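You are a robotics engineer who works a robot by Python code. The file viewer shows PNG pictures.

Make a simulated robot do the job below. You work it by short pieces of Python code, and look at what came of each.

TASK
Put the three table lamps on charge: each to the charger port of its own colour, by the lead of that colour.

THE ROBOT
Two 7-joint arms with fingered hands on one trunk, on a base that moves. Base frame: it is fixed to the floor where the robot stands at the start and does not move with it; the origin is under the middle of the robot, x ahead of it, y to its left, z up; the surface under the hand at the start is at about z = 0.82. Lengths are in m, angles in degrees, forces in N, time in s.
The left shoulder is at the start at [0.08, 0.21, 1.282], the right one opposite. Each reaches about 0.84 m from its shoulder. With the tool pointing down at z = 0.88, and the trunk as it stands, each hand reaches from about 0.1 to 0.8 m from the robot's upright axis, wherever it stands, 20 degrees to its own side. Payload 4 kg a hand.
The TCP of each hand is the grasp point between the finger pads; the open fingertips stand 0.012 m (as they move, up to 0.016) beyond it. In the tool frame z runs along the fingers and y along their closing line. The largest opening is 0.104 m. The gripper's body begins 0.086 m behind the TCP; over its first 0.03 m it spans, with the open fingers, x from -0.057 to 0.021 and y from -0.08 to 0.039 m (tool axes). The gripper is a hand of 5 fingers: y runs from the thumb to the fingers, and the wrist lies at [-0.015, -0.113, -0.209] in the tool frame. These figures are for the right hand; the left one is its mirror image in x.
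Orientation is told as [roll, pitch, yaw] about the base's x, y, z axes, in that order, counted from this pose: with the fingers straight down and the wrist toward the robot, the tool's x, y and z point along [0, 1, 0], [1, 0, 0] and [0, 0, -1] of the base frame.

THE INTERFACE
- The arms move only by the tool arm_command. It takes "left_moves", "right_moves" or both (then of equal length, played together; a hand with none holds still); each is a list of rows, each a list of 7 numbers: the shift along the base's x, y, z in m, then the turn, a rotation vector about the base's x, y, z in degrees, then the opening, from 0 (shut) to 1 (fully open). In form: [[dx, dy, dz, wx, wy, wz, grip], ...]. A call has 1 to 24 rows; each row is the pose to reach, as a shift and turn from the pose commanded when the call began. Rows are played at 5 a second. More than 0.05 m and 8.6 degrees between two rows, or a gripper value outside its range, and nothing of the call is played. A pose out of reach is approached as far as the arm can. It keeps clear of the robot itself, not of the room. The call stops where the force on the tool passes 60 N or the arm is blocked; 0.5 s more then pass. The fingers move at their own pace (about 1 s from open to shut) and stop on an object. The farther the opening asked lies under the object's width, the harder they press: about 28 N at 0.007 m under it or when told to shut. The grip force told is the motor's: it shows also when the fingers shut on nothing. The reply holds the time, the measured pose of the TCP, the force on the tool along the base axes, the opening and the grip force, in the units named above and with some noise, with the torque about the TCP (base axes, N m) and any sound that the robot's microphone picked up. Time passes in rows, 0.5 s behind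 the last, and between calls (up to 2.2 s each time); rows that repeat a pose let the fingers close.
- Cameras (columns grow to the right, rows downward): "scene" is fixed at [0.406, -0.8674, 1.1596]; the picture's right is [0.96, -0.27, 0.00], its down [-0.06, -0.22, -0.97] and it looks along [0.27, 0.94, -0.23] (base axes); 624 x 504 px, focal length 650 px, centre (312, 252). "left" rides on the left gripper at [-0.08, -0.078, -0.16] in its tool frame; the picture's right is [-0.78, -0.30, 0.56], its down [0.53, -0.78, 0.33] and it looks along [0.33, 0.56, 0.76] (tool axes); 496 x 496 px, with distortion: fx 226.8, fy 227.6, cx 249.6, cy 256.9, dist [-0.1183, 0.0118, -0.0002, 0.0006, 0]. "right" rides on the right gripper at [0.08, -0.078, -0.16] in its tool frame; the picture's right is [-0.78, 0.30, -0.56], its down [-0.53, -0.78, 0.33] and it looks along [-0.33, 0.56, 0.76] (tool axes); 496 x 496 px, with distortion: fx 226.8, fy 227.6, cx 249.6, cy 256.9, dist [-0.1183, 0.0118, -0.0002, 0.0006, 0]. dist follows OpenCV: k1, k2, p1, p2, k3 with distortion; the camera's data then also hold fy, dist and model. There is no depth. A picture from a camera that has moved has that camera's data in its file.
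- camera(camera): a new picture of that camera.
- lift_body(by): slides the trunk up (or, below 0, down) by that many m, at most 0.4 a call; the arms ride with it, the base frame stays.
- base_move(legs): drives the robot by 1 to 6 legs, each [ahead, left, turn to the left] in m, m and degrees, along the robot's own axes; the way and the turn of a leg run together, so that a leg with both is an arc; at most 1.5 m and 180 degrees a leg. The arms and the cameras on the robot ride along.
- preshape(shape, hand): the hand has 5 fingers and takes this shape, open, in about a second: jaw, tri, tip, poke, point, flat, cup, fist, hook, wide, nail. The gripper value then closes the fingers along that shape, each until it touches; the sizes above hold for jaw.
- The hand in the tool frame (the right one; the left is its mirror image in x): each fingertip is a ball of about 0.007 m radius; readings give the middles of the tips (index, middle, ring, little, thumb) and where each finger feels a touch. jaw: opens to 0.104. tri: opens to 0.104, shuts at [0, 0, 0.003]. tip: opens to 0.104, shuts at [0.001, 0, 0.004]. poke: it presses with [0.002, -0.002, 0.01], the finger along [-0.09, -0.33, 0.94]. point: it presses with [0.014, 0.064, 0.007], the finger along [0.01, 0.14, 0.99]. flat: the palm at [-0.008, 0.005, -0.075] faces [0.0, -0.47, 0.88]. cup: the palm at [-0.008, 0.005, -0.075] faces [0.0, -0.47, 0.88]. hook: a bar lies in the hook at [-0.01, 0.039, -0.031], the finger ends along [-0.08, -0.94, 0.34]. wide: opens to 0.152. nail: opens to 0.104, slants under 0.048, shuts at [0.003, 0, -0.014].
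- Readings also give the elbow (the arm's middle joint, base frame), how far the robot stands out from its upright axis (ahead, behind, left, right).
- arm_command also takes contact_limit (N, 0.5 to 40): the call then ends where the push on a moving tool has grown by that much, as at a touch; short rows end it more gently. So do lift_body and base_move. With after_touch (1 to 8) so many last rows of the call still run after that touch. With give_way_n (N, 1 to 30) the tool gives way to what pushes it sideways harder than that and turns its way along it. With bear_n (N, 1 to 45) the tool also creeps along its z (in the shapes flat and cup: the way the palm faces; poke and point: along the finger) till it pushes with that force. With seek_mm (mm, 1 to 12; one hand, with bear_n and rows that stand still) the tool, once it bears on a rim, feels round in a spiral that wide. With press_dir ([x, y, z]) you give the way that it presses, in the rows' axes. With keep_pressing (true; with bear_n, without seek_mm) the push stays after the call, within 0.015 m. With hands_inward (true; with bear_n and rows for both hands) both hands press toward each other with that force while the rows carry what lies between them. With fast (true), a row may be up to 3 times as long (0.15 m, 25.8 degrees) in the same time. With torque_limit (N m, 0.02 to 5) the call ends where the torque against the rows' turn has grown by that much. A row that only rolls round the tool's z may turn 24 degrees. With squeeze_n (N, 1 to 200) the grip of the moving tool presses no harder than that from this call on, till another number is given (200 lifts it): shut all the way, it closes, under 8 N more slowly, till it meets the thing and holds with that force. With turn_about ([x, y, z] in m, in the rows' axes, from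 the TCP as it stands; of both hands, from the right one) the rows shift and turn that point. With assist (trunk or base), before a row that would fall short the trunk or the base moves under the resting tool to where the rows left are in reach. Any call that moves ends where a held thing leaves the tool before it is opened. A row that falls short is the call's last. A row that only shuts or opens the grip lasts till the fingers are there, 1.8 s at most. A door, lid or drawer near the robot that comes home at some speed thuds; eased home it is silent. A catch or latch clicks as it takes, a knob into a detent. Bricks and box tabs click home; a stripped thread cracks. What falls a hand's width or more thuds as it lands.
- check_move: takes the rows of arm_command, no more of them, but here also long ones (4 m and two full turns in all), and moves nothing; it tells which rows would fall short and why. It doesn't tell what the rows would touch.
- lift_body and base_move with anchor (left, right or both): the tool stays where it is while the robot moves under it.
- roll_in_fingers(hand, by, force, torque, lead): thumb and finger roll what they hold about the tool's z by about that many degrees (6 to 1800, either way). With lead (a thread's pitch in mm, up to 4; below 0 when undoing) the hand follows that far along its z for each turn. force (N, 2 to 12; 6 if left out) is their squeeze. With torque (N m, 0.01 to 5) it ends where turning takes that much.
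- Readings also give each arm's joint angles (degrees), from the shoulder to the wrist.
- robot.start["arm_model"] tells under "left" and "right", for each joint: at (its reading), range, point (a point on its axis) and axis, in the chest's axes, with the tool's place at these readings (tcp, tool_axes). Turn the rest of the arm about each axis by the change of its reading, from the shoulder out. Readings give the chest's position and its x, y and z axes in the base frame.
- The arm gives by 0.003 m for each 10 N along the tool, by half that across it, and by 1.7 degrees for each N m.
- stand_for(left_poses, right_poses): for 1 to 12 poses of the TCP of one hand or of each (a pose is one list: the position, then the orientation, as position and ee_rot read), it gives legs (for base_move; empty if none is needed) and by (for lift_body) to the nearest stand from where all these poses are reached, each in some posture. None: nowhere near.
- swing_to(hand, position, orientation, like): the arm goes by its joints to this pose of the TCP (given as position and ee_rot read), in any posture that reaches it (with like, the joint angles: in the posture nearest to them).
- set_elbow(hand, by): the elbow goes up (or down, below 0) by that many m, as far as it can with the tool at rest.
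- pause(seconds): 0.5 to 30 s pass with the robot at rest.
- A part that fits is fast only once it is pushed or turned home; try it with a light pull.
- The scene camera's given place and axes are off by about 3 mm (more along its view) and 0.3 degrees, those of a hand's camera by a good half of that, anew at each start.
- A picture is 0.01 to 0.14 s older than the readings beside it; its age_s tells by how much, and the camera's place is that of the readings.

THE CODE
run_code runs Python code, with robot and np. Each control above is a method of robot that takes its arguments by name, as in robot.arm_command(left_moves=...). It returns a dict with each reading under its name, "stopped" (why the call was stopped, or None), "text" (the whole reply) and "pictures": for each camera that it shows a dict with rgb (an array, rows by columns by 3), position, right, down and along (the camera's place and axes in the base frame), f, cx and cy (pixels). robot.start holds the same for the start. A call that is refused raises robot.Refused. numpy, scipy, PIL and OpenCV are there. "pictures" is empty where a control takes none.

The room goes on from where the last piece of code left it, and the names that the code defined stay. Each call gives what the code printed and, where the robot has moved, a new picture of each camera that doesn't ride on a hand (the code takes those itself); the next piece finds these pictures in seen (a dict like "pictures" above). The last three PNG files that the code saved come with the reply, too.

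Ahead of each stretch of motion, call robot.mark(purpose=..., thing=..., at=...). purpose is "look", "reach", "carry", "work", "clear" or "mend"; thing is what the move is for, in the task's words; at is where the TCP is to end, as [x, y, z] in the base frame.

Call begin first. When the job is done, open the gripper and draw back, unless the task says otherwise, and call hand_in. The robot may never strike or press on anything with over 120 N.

Request:
begin()

```text
The code runs in /workdir/runs/start0.
clock: 0.0
left_position: [0.4555, 0.2631, 1.0723]
left_ee_rot: [0.0, 0.0, 0.0]
left_force: [0.2, -0.1, 0.9]
left_torque: [-0.01, -0.03, -0.07]
left_width: 0.1037
left_grip_force: 0.1
left_shape: jaw
left_fingertips: [[-0.007, 0.0574, 0.0025], [0.0103, 0.0593, 0.004], [0.028, 0.0603, 0.0009], [0.043, 0.0569, -0.019], [0.0004, -0.0592, 0.0017]]
left_joint angles: [23.0, 30.6, -9.5, 119.8, 13.8, -112.7, -3.5]
left_elbow: [0.2053, 0.2662, 1.0127]
right_position: [0.5685, -0.1872, 1.0844]
right_ee_rot: [0.0, 0.2, 0.0]
right_force: [1.0, -0.2, -0.3]
right_torque: [-0.01, 0.0, 0.02]
right_width: 0.1036
right_grip_force: 0.1
right_shape: jaw
right_fingertips: [[0.0057, 0.0585, 0.0028], [-0.0108, 0.0586, 0.0047], [-0.0273, 0.0593, -0.0001], [-0.0432, 0.0567, -0.0188], [0.0001, -0.0585, 0.0021]]
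right_joint angles: [17.9, 47.4, -26.0, 95.8, 15.0, -101.2, 14.9]
right_elbow: [0.2743, -0.2826, 1.0662]
trunk travel left (down, up): [-0.657, 0.183]
robot x, y, heading: [-0.0015, -0.0014, -0.1]
stands out: [0.645, 0.27, 0.325, 0.343]
chest position: [0.0032, -0.0004, 1.2816]
chest axes: [[1.0, 0.0, -0.0026], [0.0, 1.0, -0.0001], [0.0026, 0.0001, 1.0]]
at 0 s; pictures: scene
```

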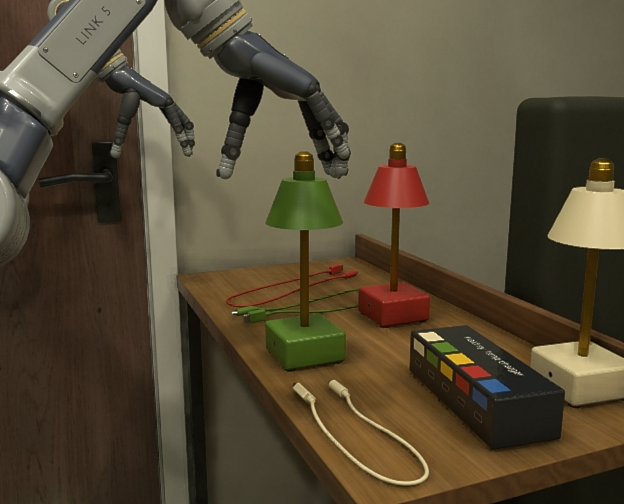

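```python
from PIL import Image
import cv2, json
print(robot.start.keys())
print(robot.start["arm_model"])
P={}
for c in ["scene","left","right"]:
    r=robot.camera(camera=c)
    p=r["pictures"][c]; P[c]=p
    print(c,{k:v for k,v in p.items() if k!="rgb"})
    im=Image.fromarray(p["rgb"]); im=im.resize((im.width*2,im.height*2),Image.LANCZOS); im.save(f"{c}0.png")
print(r["text"])
```

```text
dict_keys(['stopped', 'text', 'clock', 'left_position', 'left_ee_rot', 'left_force', 'left_torque', 'left_width', 'left_grip_force', 'left_shape', 'left_fingertips', 'left_joint angles', 'left_elbow', 'right_position', 'right_ee_rot', 'right_force', 'right_torque', 'right_width', 'right_grip_force', 'right_shape', 'right_fingertips', 'right_joint angles', 'right_elbow', 'trunk travel left (down, up)', 'robot x, y, heading', 'stands out', 'chest position', 'chest axes', 'pictures', 'arm_model'])
{'left': {'at': [23.0, 30.6, -9.54, 119.79, 13.83, -112.72, -3.52], 'range': [[-107.0, 107.0], [-66.0, 124.0], [-147.0, 147.0], [2.0, 147.0], [-164.0, 164.0], [-115.0, 115.0], [-172.0, 172.0]], 'point': [[0.0764, 0.2099, 0.0703], [0.0766, 0.2099, 0.0003], [0.119, 0.2278, -0.077], [0.201, 0.266, -0.2676], [0.2324, 0.2662, -0.1747], [0.3342, 0.2777, 0.0017], [0.3766, 0.2777, -0.054]], 'axis': [[-0.0026, -0.0001, 1.0], [0.3907, -0.9205, 0.0009], [-0.4709, -0.199, 0.8594], [0.2543, -0.9635, -0.0838], [-0.4992, -0.0566, -0.8646], [0.0488, -0.9981, 0.0371], [-0.6052, 0.0, 0.7961]], 'slides': [False, False, False, False, False, False, False], 'tcp': [0.4485, 0.2627, -0.207], 'tool_axes': [[0.0001, 1.0, 0.0001], [1.0, -0.0001, 0.0042], [0.0042, 0.0001, -1.0]]}, 'right': {'at': [17.87, 47.43, -26.0, 95.82, 15.0, -101.24, 14.9], 'range': [[-107.0, 107.0], [-66.0, 124.0], [-147.0, 147.0], [2.0, 147.0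], [-164.0, 164.0], [-115.0, 115.0], [-172.0, 172.0]], 'point': [[0.0764, -0.2101, 0.0703], [0.0766, -0.2101, 0.0003], [0.1399, -0.2305, -0.0604], [0.2732, -0.2825, -0.2154], [0.3189, -0.2543, -0.1334], [0.4487, -0.2028, 0.0153], [0.4911, -0.2028, -0.0404]], 'axis': [[0.0026, 0.0001, -1.0], [-0.3069, -0.9517, -0.0009], [0.7027, -0.2259, -0.6747], [0.0055, -0.9465, 0.3227], [0.6366, 0.2522, 0.7288], [0.205, -0.9664, 0.1554], [0.6051, 0.0003, -0.7961]], 'slides': [False, False, False, False, False, False, False], 'tcp': [0.5631, -0.1878, -0.1934], 'tool_axes': [[-0.0002, 1.0, 0.0002], [1.0, 0.0002, 0.0041], [0.0041, 0.0002, -1.0]]}}
scene {'position': array([ 0.406 , -0.8674,  1.1596]), 'right': array([ 0.962 , -0.2732,  0.    ]), 'down': array([-0.0621, -0.2188, -0.9738]), 'along': array([ 0.266 ,  0.9367, -0.2275]), 'f': 650.2, 'cx': 312.0, 'cy': 252.0, 'age_s': 0.098}
left {'position': array([0.3773, 0.1837, 1.2309]), 'right': array([-0.2965, -0.7753, -0.5578]), 'down': array([-0.7763,  0.5358, -0.332 ]), 'along': array([ 0.5562,  0.3346, -0.7608]), 'f': 226.8, 'cx': 249.6, 'cy': 256.9, 'fy': 227.6, 'dist': array([-0.1183,  0.0118, -0.0002,  0.0006,  0.    ]), 'model': 'radial', 'age_s': 0.106}
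right {'position': array([ 0.4903, -0.1075,  1.2461]), 'right': array([ 0.2959, -0.7761,  0.5569]), 'down': array([-0.7766, -0.5349, -0.3328]), 'along': array([ 0.5562, -0.334 , -0.761 ]), 'f': 226.8, 'cx': 249.6, 'cy': 256.9, 'fy': 227.6, 'dist': array([-0.1183,  0.0118, -0.0002,  0.0006,  0.    ]), 'model': 'radial', 'age_s': 0.109}
taken
at 0 s; pictures: scene0.png, left0.png, right0.png
```

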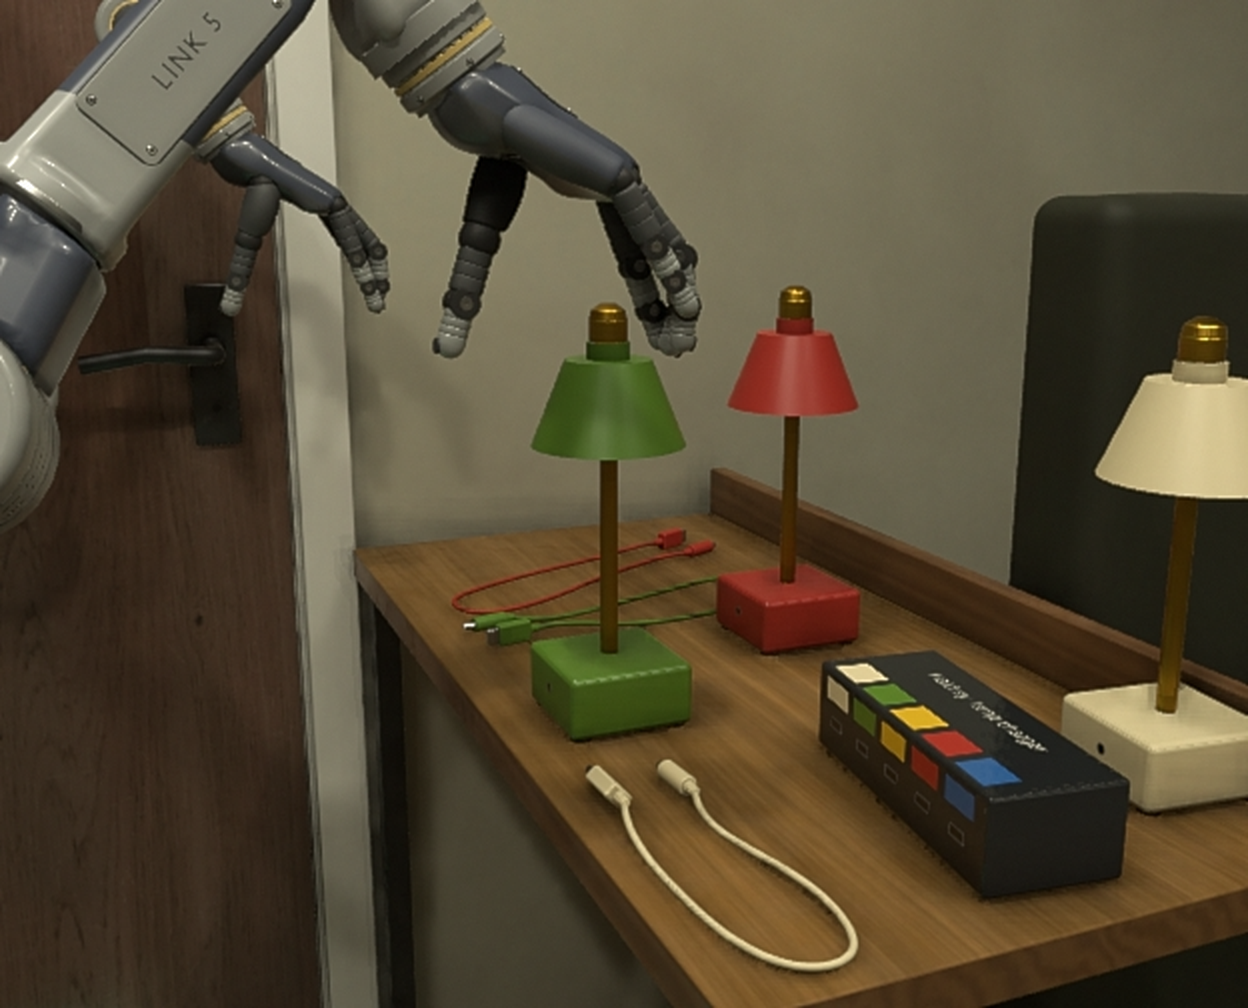

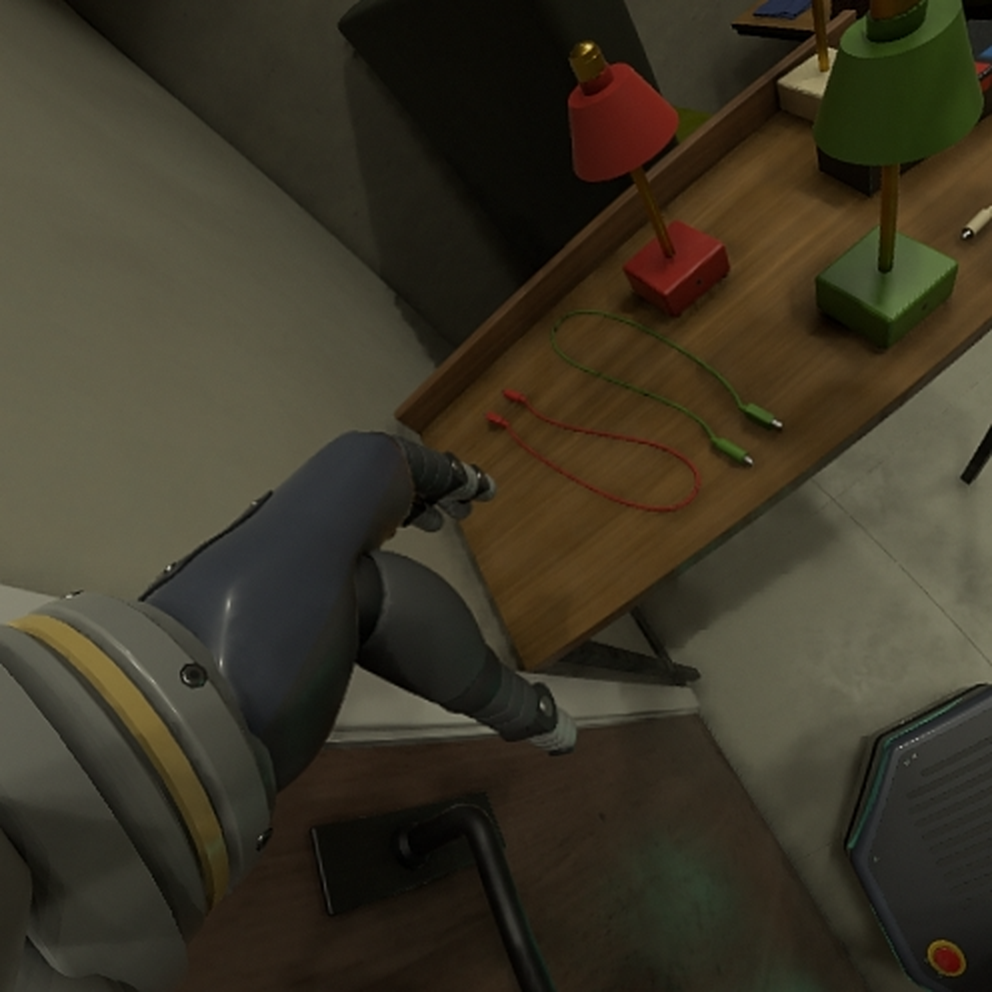

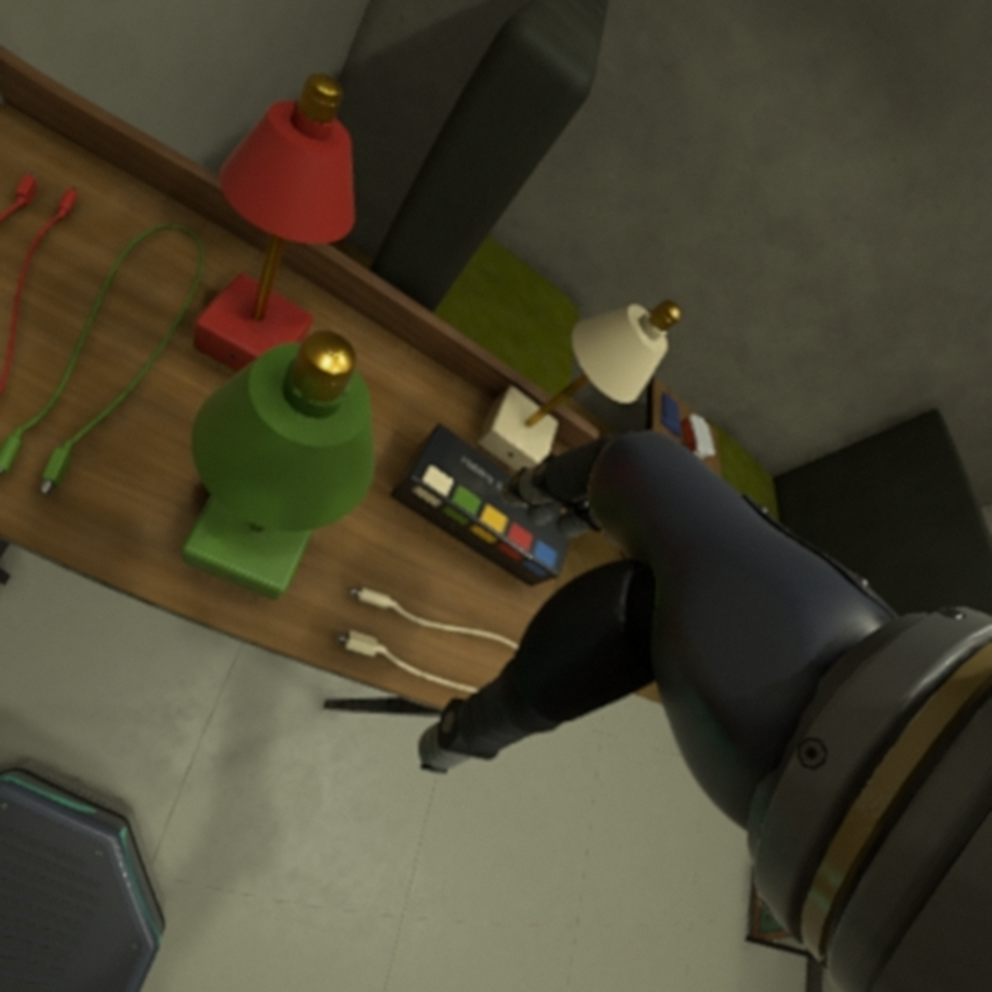

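```python
def ray(p,u,v):
    fy=p.get("fy",p["f"])
    if "dist" in p:
        K=np.array([[p["f"],0,p["cx"]],[0,fy,p["cy"]],[0,0,1]])
        xy=cv2.undistortPointsIter(np.array([[[u,v]]],float),K,np.array(p["dist"],float),None,None,(cv2.TERM_CRITERIA_COUNT|cv2.TERM_CRITERIA_EPS,100,1e-9))[0,0]
    else: xy=[(u-p["cx"])/p["f"],(v-p["cy"])/fy]
    d=xy[0]*np.array(p["right"])+xy[1]*np.array(p["down"])+np.array(p["along"])
    return np.array(p["position"],float),d/np.linalg.norm(d)
def proj(p,X):
    X=np.atleast_2d(np.array(X,float))-np.array(p["position"])
    z=X@np.array(p["along"]); x=X@np.array(p["right"])/z; y=X@np.array(p["down"])/z
    if "dist" in p:
        k1,k2,p1,p2,k3=p["dist"]; r2=x*x+y*y; s=1+k1*r2+k2*r2*r2+k3*r2**3
        x,y=x*s+2*p1*x*y+p2*(r2+2*x*x), y*s+p1*(r2+2*y*y)+2*p2*x*y
    return np.stack([p["f"]*x+p["cx"],p.get("fy",p["f"])*y+p["cy"]],1)
def onz(p,u,v,z):
    o,d=ray(p,u,v); return o+d*(z-o[2])/d[2]
def tri(obs):
    A=np.zeros((3,3));b=np.zeros(3);R=[]
    for p,u,v in obs:
        o,d=ray(p,u,v);M=np.eye(3)-np.outer(d,d);A+=M;b+=M@o;R.append((o,M))
    X=np.linalg.solve(A,b)
    return X,[round(float(np.linalg.norm(M@(X-o)))*1000,1) for o,M in R]
from PIL import ImageDraw
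def crop(p,box,s,name,pts=None,gamma=1.0,grid=10,lines=None):
    x0,y0,x1,y1=box
    a=p["rgb"].astype(float)/255
    a=(a**gamma*255).astype(np.uint8)
    im=Image.fromarray(a).crop(box).resize(((x1-x0)*s,(y1-y0)*s),Image.BICUBIC)
    d=ImageDraw.Draw(im)
    if grid:
      for x in range((x0//grid+1)*grid,x1,grid):
        X=(x-x0+0.5)*s; d.line([X,0,X,6],fill=(255,255,0)); d.text((X+2,6),str(x),fill=(255,255,0))
      for y in range((y0//grid+1)*grid,y1,grid):
        Y=(y-y0+0.5)*s; d.line([0,Y,6,Y],fill=(255,255,0)); d.text((8,Y-4),str(y),fill=(255,255,0))
    if pts is not None:
        for u,v in pts:
            X=(u-x0+0.5)*s;Y=(v-y0+0.5)*s
            d.line([X-5,Y,X+5,Y],fill=(0,255,255));d.line([X,Y-5,X,Y+5],fill=(0,255,255))
    if lines is not None:
        for L in lines:
            d.line([((u-x0+0.5)*s,(v-y0+0.5)*s) for u,v in L],fill=(0,255,255))
    im.save(name)
np.set_printoptions(precision=4,suppress=True)
def avg(c,n=6):
    ps=[robot.camera(camera=c)["pictures"][c] for i in range(n)]
    p=dict(ps[-1]); p["rgb"]=np.mean([q["rgb"].astype(float) for q in ps],0).round().astype(np.uint8)
    for k in ["position","right","down","along"]: p[k]=np.mean([q[k] for q in ps],0)
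    return p
S0=avg("scene");L0=avg("left");R0=avg("right")
crop(S0,(400,310,624,460),6,"a.png",gamma=0.7)
crop(S0,(215,250,440,390),6,"b.png",gamma=0.7)
crop(S0,(270,360,450,500),7,"c.png",gamma=0.8)
print(robot.camera(camera="scene")["text"])
```

```text
taken
at 0 s; pictures: a.png, b.png, c.png
```

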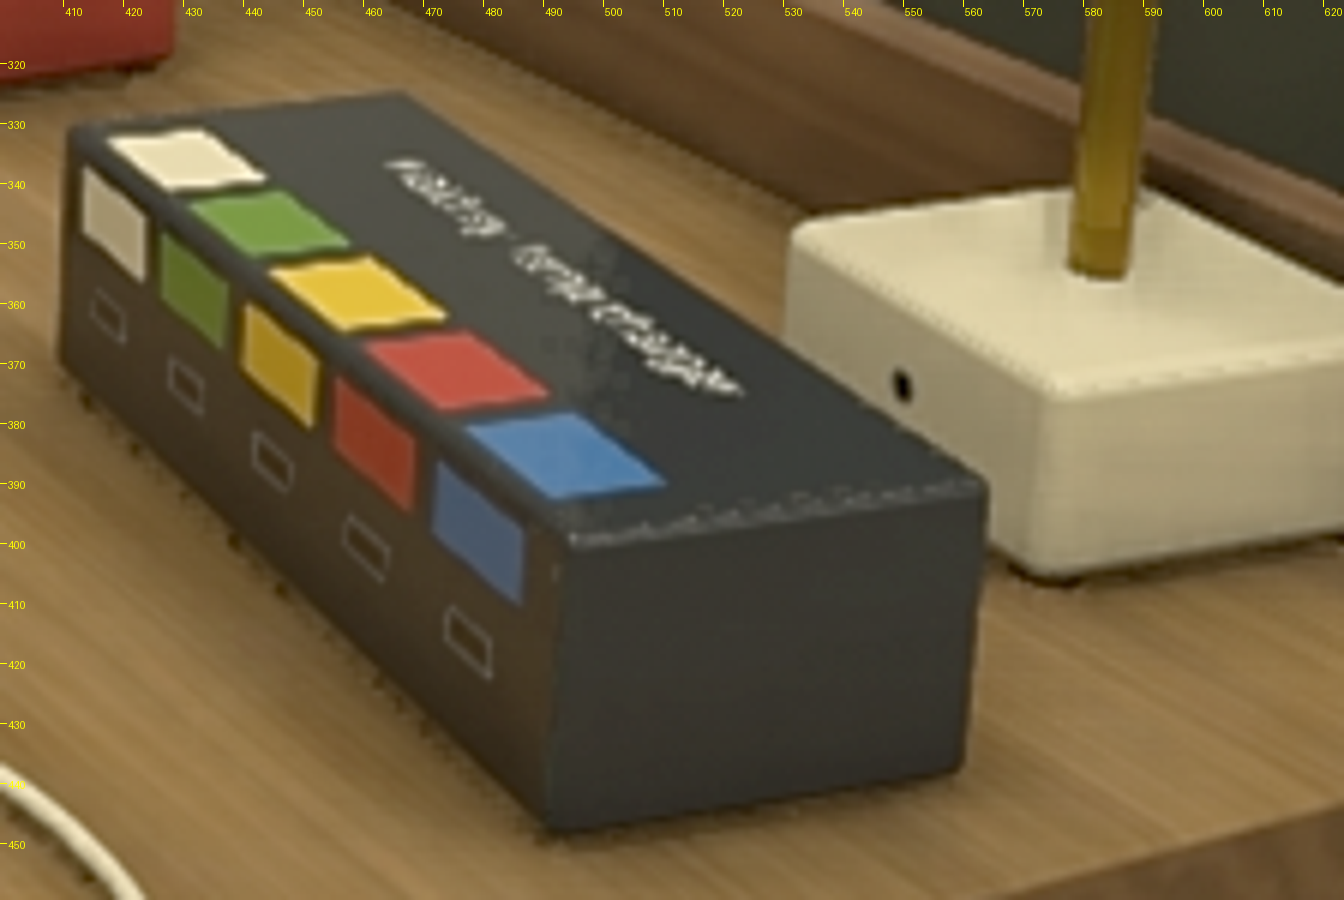

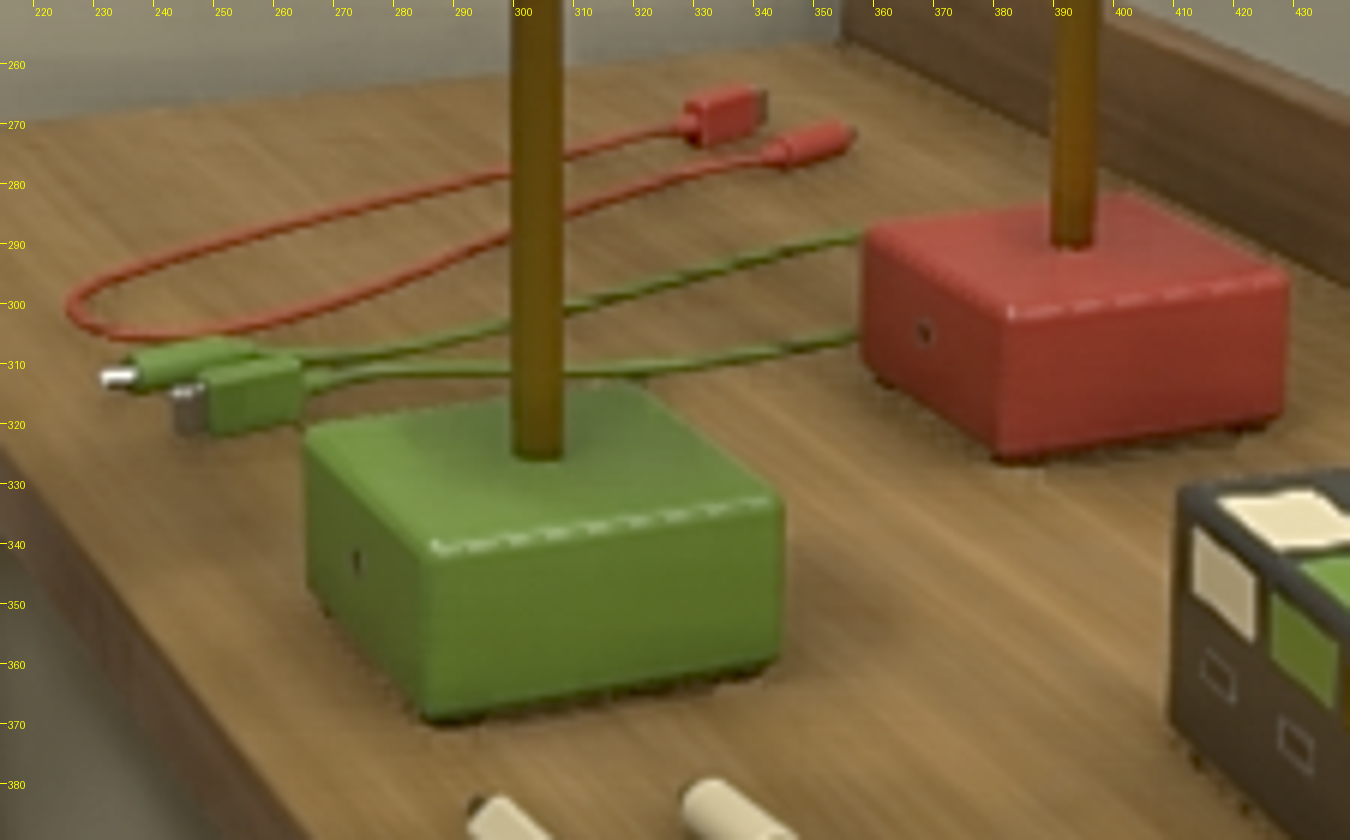

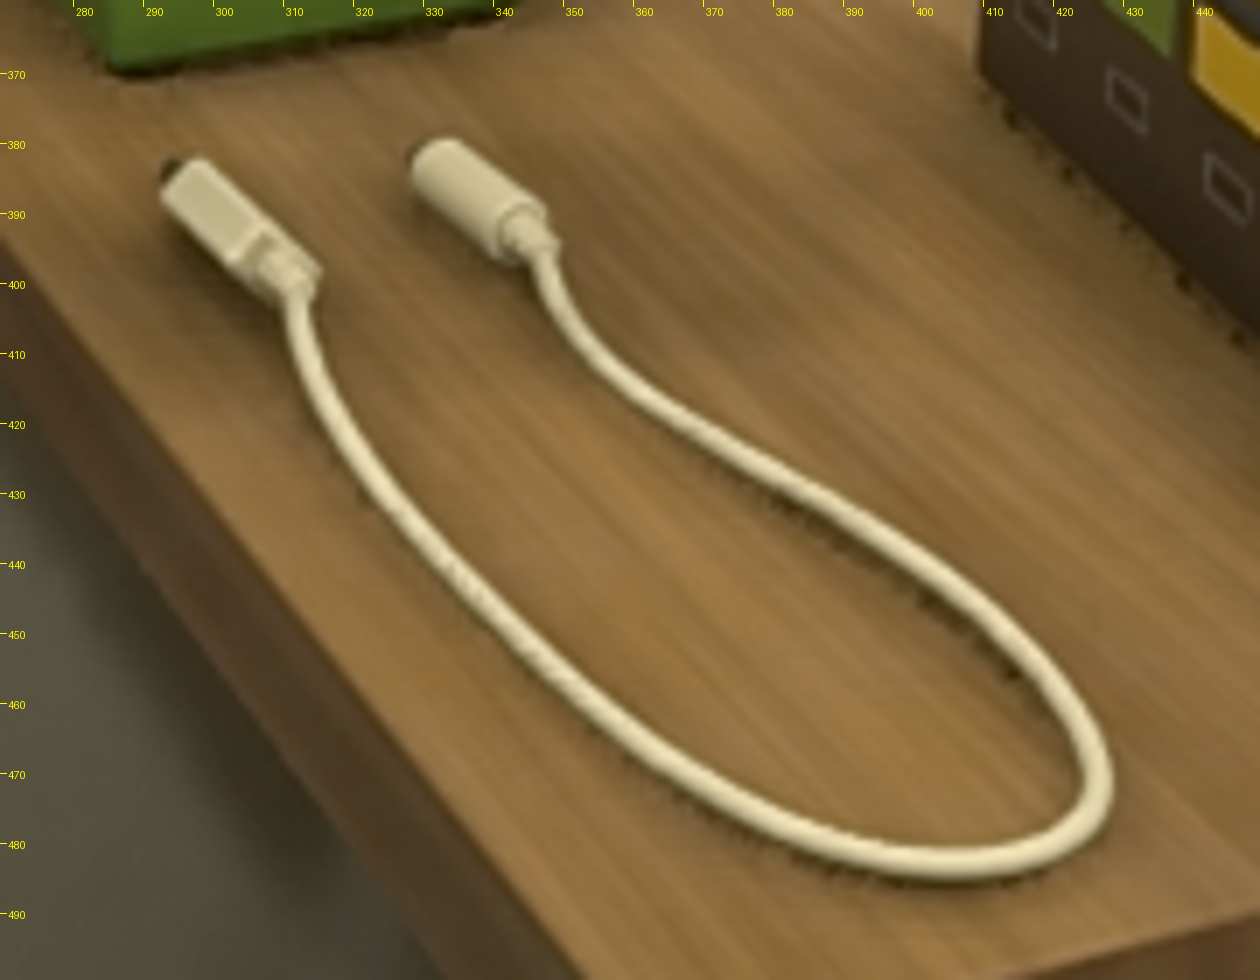

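```python
crop(L0,(230,140,410,270),7,"a.png",gamma=0.7)
crop(R0,(160,190,300,350),7,"b.png",gamma=0.7)
crop(R0,(0,70,190,310),5,"c.png",gamma=0.7)
```

```text
at 0 s; pictures: a.png, b.png, c.png
```

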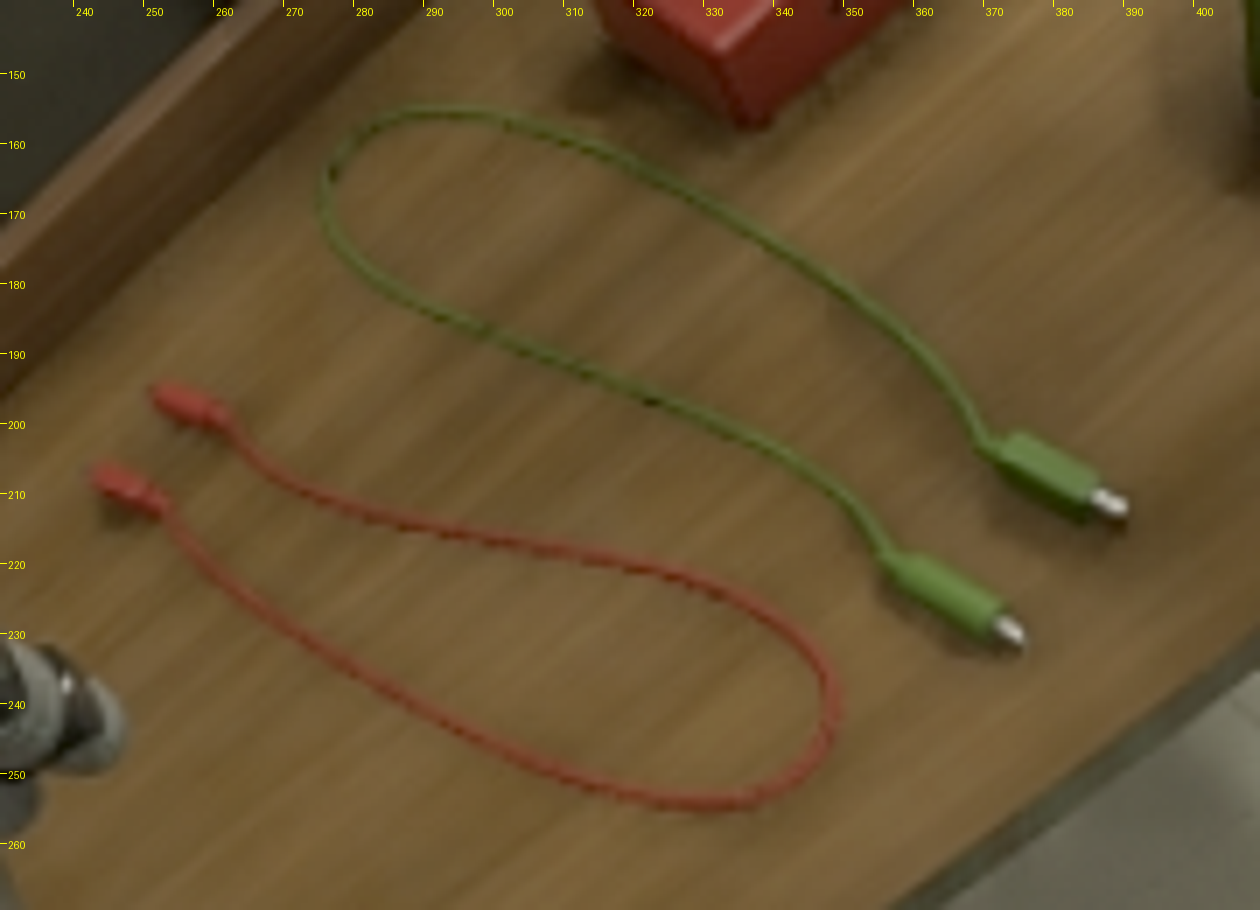

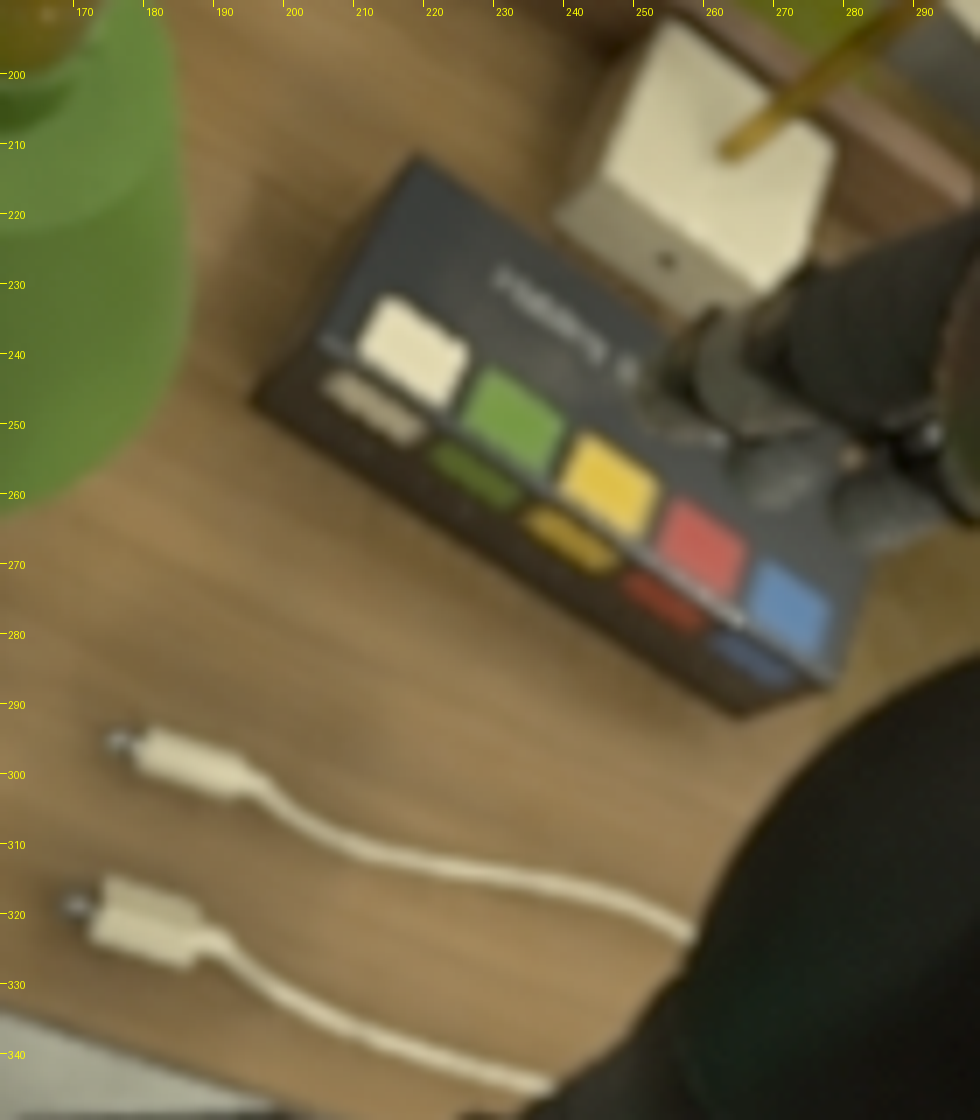

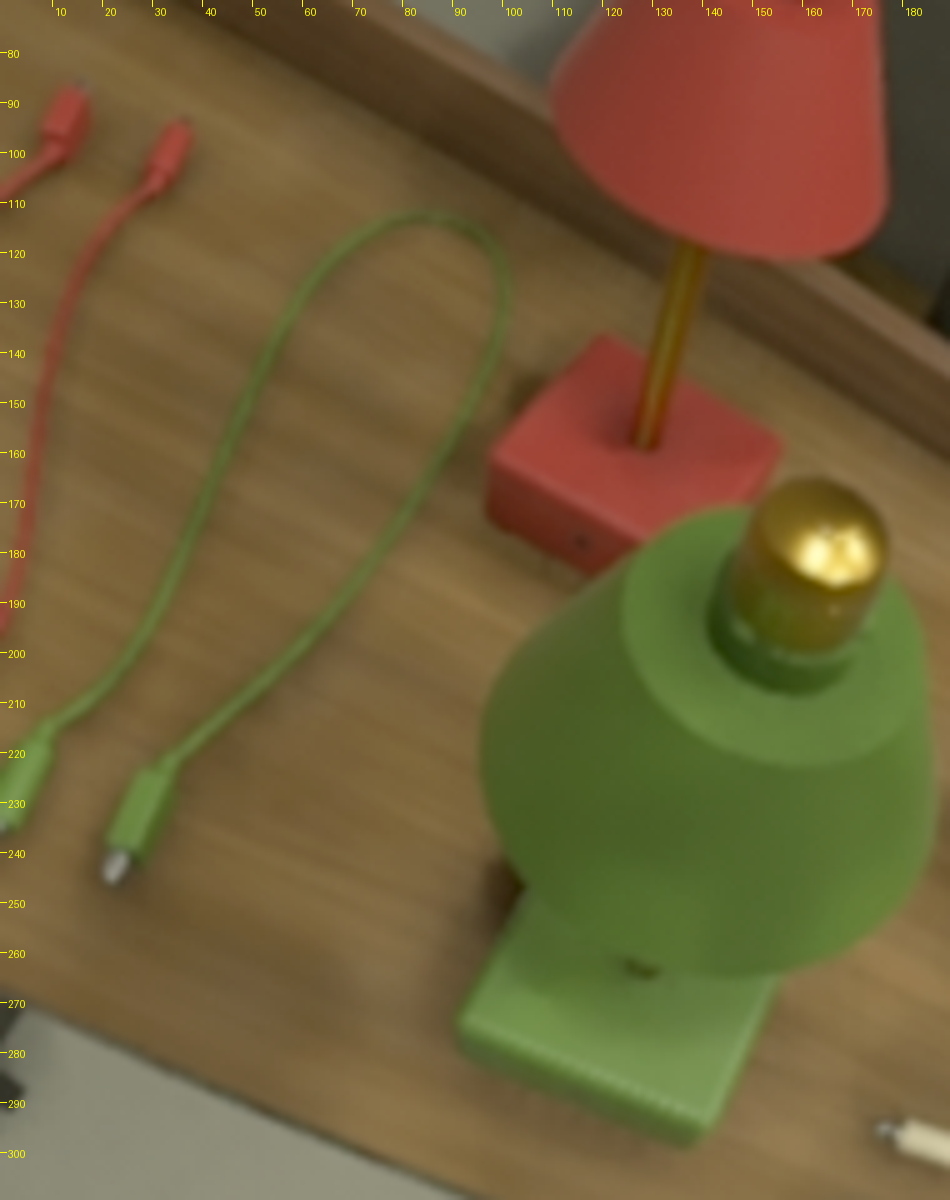

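```python
T={}
def t(n,obs):
    X,e=tri(obs);T[n]=X;print(n,X,e)
for n,a,b in [("lab_w",(430.7,336),(218.5,239.5)),("lab_g",(444.3,346.8),(232.5,249.3)),("lab_y",(459,358.5),(246.5,258.7)),("lab_r",(475.5,371),(259.5,267.7)),("lab_b",(493.7,385.5),(272,276)),
  ("sock_w",(550,373.7),(254.7,226.7)),("sock_r",(368.5,305),(116,177.7)),("ch_bl",(466.5,325),(219,211.5)),("ch_fl_bot",(409.5,369),(195,246.7)),("ch_fr_bot",(490.5,448),(265,292.3)),
  ("pole_w",(582.7,355),(263.7,211.3)),("w_round",(337,387.5),(186.5,298.5)),("w_flat",(301,390.5),(180,321))]:
    t(n,[(S0,*a),(R0,*b)])
t("pole_r",[(S0,393.3,290),(R0,129,158.5),(L0,334.5,126.5)])
t("pole_g",[(S0,304,325.3),(R0,128,263),(L0,442.5,134)])
t("g_flat",[(S0,256.5,315.3),(R0,27,232),(L0,379.5,207.7)])
t("g_flat_tip",[(S0,243.5,317.3),(R0,22,245),(L0,390,213)])
t("g_round",[(S0,247,308.7),(R0,4,225),(L0,365,224.3)])
t("g_round_tip",[(S0,231.5,312.3),(L0,376,231)])
t("r_flat",[(S0,335.5,268.3),(R0,13,93),(L0,246.5,208.7)])
t("r_round",[(S0,350.5,273),(R0,34,98.5),(L0,255,196.7)])
t("top_g",[(S0,303.5,153),(R0,163,174)])
t("top_r",[(S0,397.5,143.5),(R0,160,43),(L0,292,25)])
t("top_w",[(S0,602,159),(R0,335,156)])
crop(L0,(300,0,496,190),6,"a.png",gamma=0.7)
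```

```text
lab_w [ 0.748  -0.191   0.8815] [0.4, 0.4]
lab_g [ 0.7481 -0.2262  0.8808] [0.4, 0.4]
lab_y [ 0.7479 -0.2623  0.8809] [0.7, 0.7]
lab_r [ 0.7479 -0.2981  0.8809] [0.6, 0.6]
lab_b [ 0.7483 -0.334   0.8805] [0.9, 0.9]
sock_w [ 0.8651 -0.2653  0.8496] [0.2, 0.2]
sock_r [0.7529 0.0327 0.8512] [0.5, 0.5]
ch_bl [ 0.81   -0.1651  0.8802] [0.3, 0.3]
ch_fl_bot [ 0.7345 -0.1647  0.8297] [1.2, 1.2]
ch_fr_bot [ 0.7336 -0.3602  0.8283] [1.8, 1.8]
pole_w [ 0.9085 -0.2647  0.8682] [0.6, 0.6]
w_round [ 0.6278 -0.1976  0.8325] [1.2, 1.2]
w_flat [ 0.5833 -0.204   0.8375] [2.0, 2.0]
pole_r [0.7984 0.0414 0.8676] [1.9, 4.7, 3.8]
pole_g [ 0.6224 -0.0736  0.8656] [2.4, 5.0, 5.1]
g_flat [0.5889 0.0838 0.833 ] [2.6, 3.1, 4.5]
g_flat_tip [0.5678 0.0761 0.8338] [3.3, 3.9, 5.3]
g_round [0.579  0.1203 0.8316] [1.8, 4.3, 3.9]
g_round_tip [0.5552 0.1159 0.8322] [3.5, 3.5]
r_flat [0.7916 0.3149 0.8366] [1.6, 3.0, 3.7]
r_round [0.8115 0.2818 0.8337] [1.7, 3.0, 3.1]
top_g [ 0.6195 -0.0767  1.0952] [0.1, 0.1]
top_r [0.7962 0.0417 1.0911] [5.4, 2.9, 3.8]
top_w [ 0.9055 -0.2652  1.0935] [3.6, 3.6]
at 0 s; pictures: a.png
```

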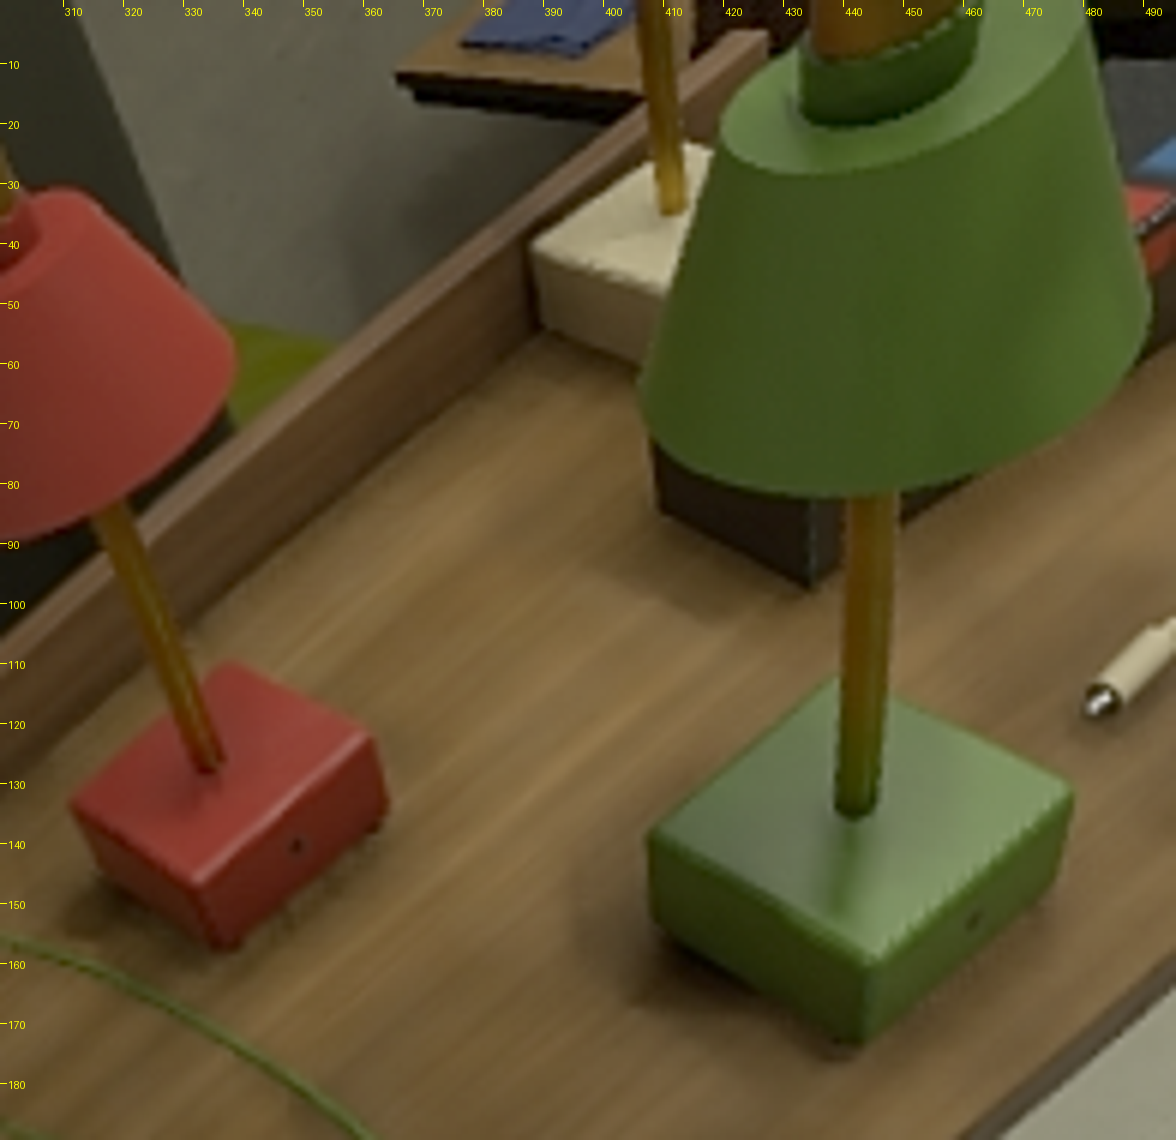

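```python
# pixel-centre convention: index + 0.5
def fix(p):
    q=dict(p); q["cx"]=p["cx"]-0.5; q["cy"]=p["cy"]-0.5; return q
S0,L0,R0=fix(S0),fix(L0),fix(R0)
def ortho(p,z,name=None,xr=(0.45,1.02),yr=(-0.48,0.55),res=0.001,gamma=0.7,g=0.05):
    xs=np.arange(xr[1],xr[0],-res); ys=np.arange(yr[1],yr[0],-res)
    X,Y=np.meshgrid(xs,ys,indexing="ij")
    pts=np.stack([X.ravel(),Y.ravel(),np.full(X.size,z)],1)
    uv=proj(p,pts).astype(np.float32)
    im=cv2.remap(p["rgb"],uv[:,0].reshape(X.shape),uv[:,1].reshape(X.shape),cv2.INTER_CUBIC)
    im=Image.fromarray(((im/255.)**gamma*255).astype(np.uint8)); d=ImageDraw.Draw(im)
    for x in np.arange(np.ceil(xr[0]/g)*g,xr[1],g):
        for y in np.arange(np.ceil(yr[0]/g)*g,yr[1],g):
            u=(yr[1]-y)/res;v=(xr[1]-x)/res; d.line([u-2,v,u+2,v],fill=(0,255,255));d.line([u,v-2,u,v+2],fill=(0,255,255))
        d.text((0,(xr[1]-x)/res-5),f"{x:.3f}",fill=(255,255,0))
    for y in np.arange(np.ceil(yr[0]/g)*g,yr[1],g): d.text(((yr[1]-y)/res-12,0),f"{y:.3f}",fill=(255,255,0))
    if name: im.save(name)
    return im
ortho(S0,0.826,"a.png",res=0.0008);ortho(L0,0.826,"b.png",res=0.0008);ortho(R0,0.826,"c.png",res=0.0008)
t("handle_root",[(S0,106,177),(L0,203,424)])
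t("handle_plate_top",[(S0,103,143),(L0,160,435)])
t("table_fl",[(S0,178,274.5),(L0,262,334)])
```

```text
handle_root [0.3732 0.4019 1.0194] [4.7, 4.7]
handle_plate_top [0.3732 0.3933 1.0827] [5.4, 5.4]
table_fl [0.4945 0.3957 0.8248] [3.7, 3.7]
at 0 s; pictures: a.png, b.png, c.png
```

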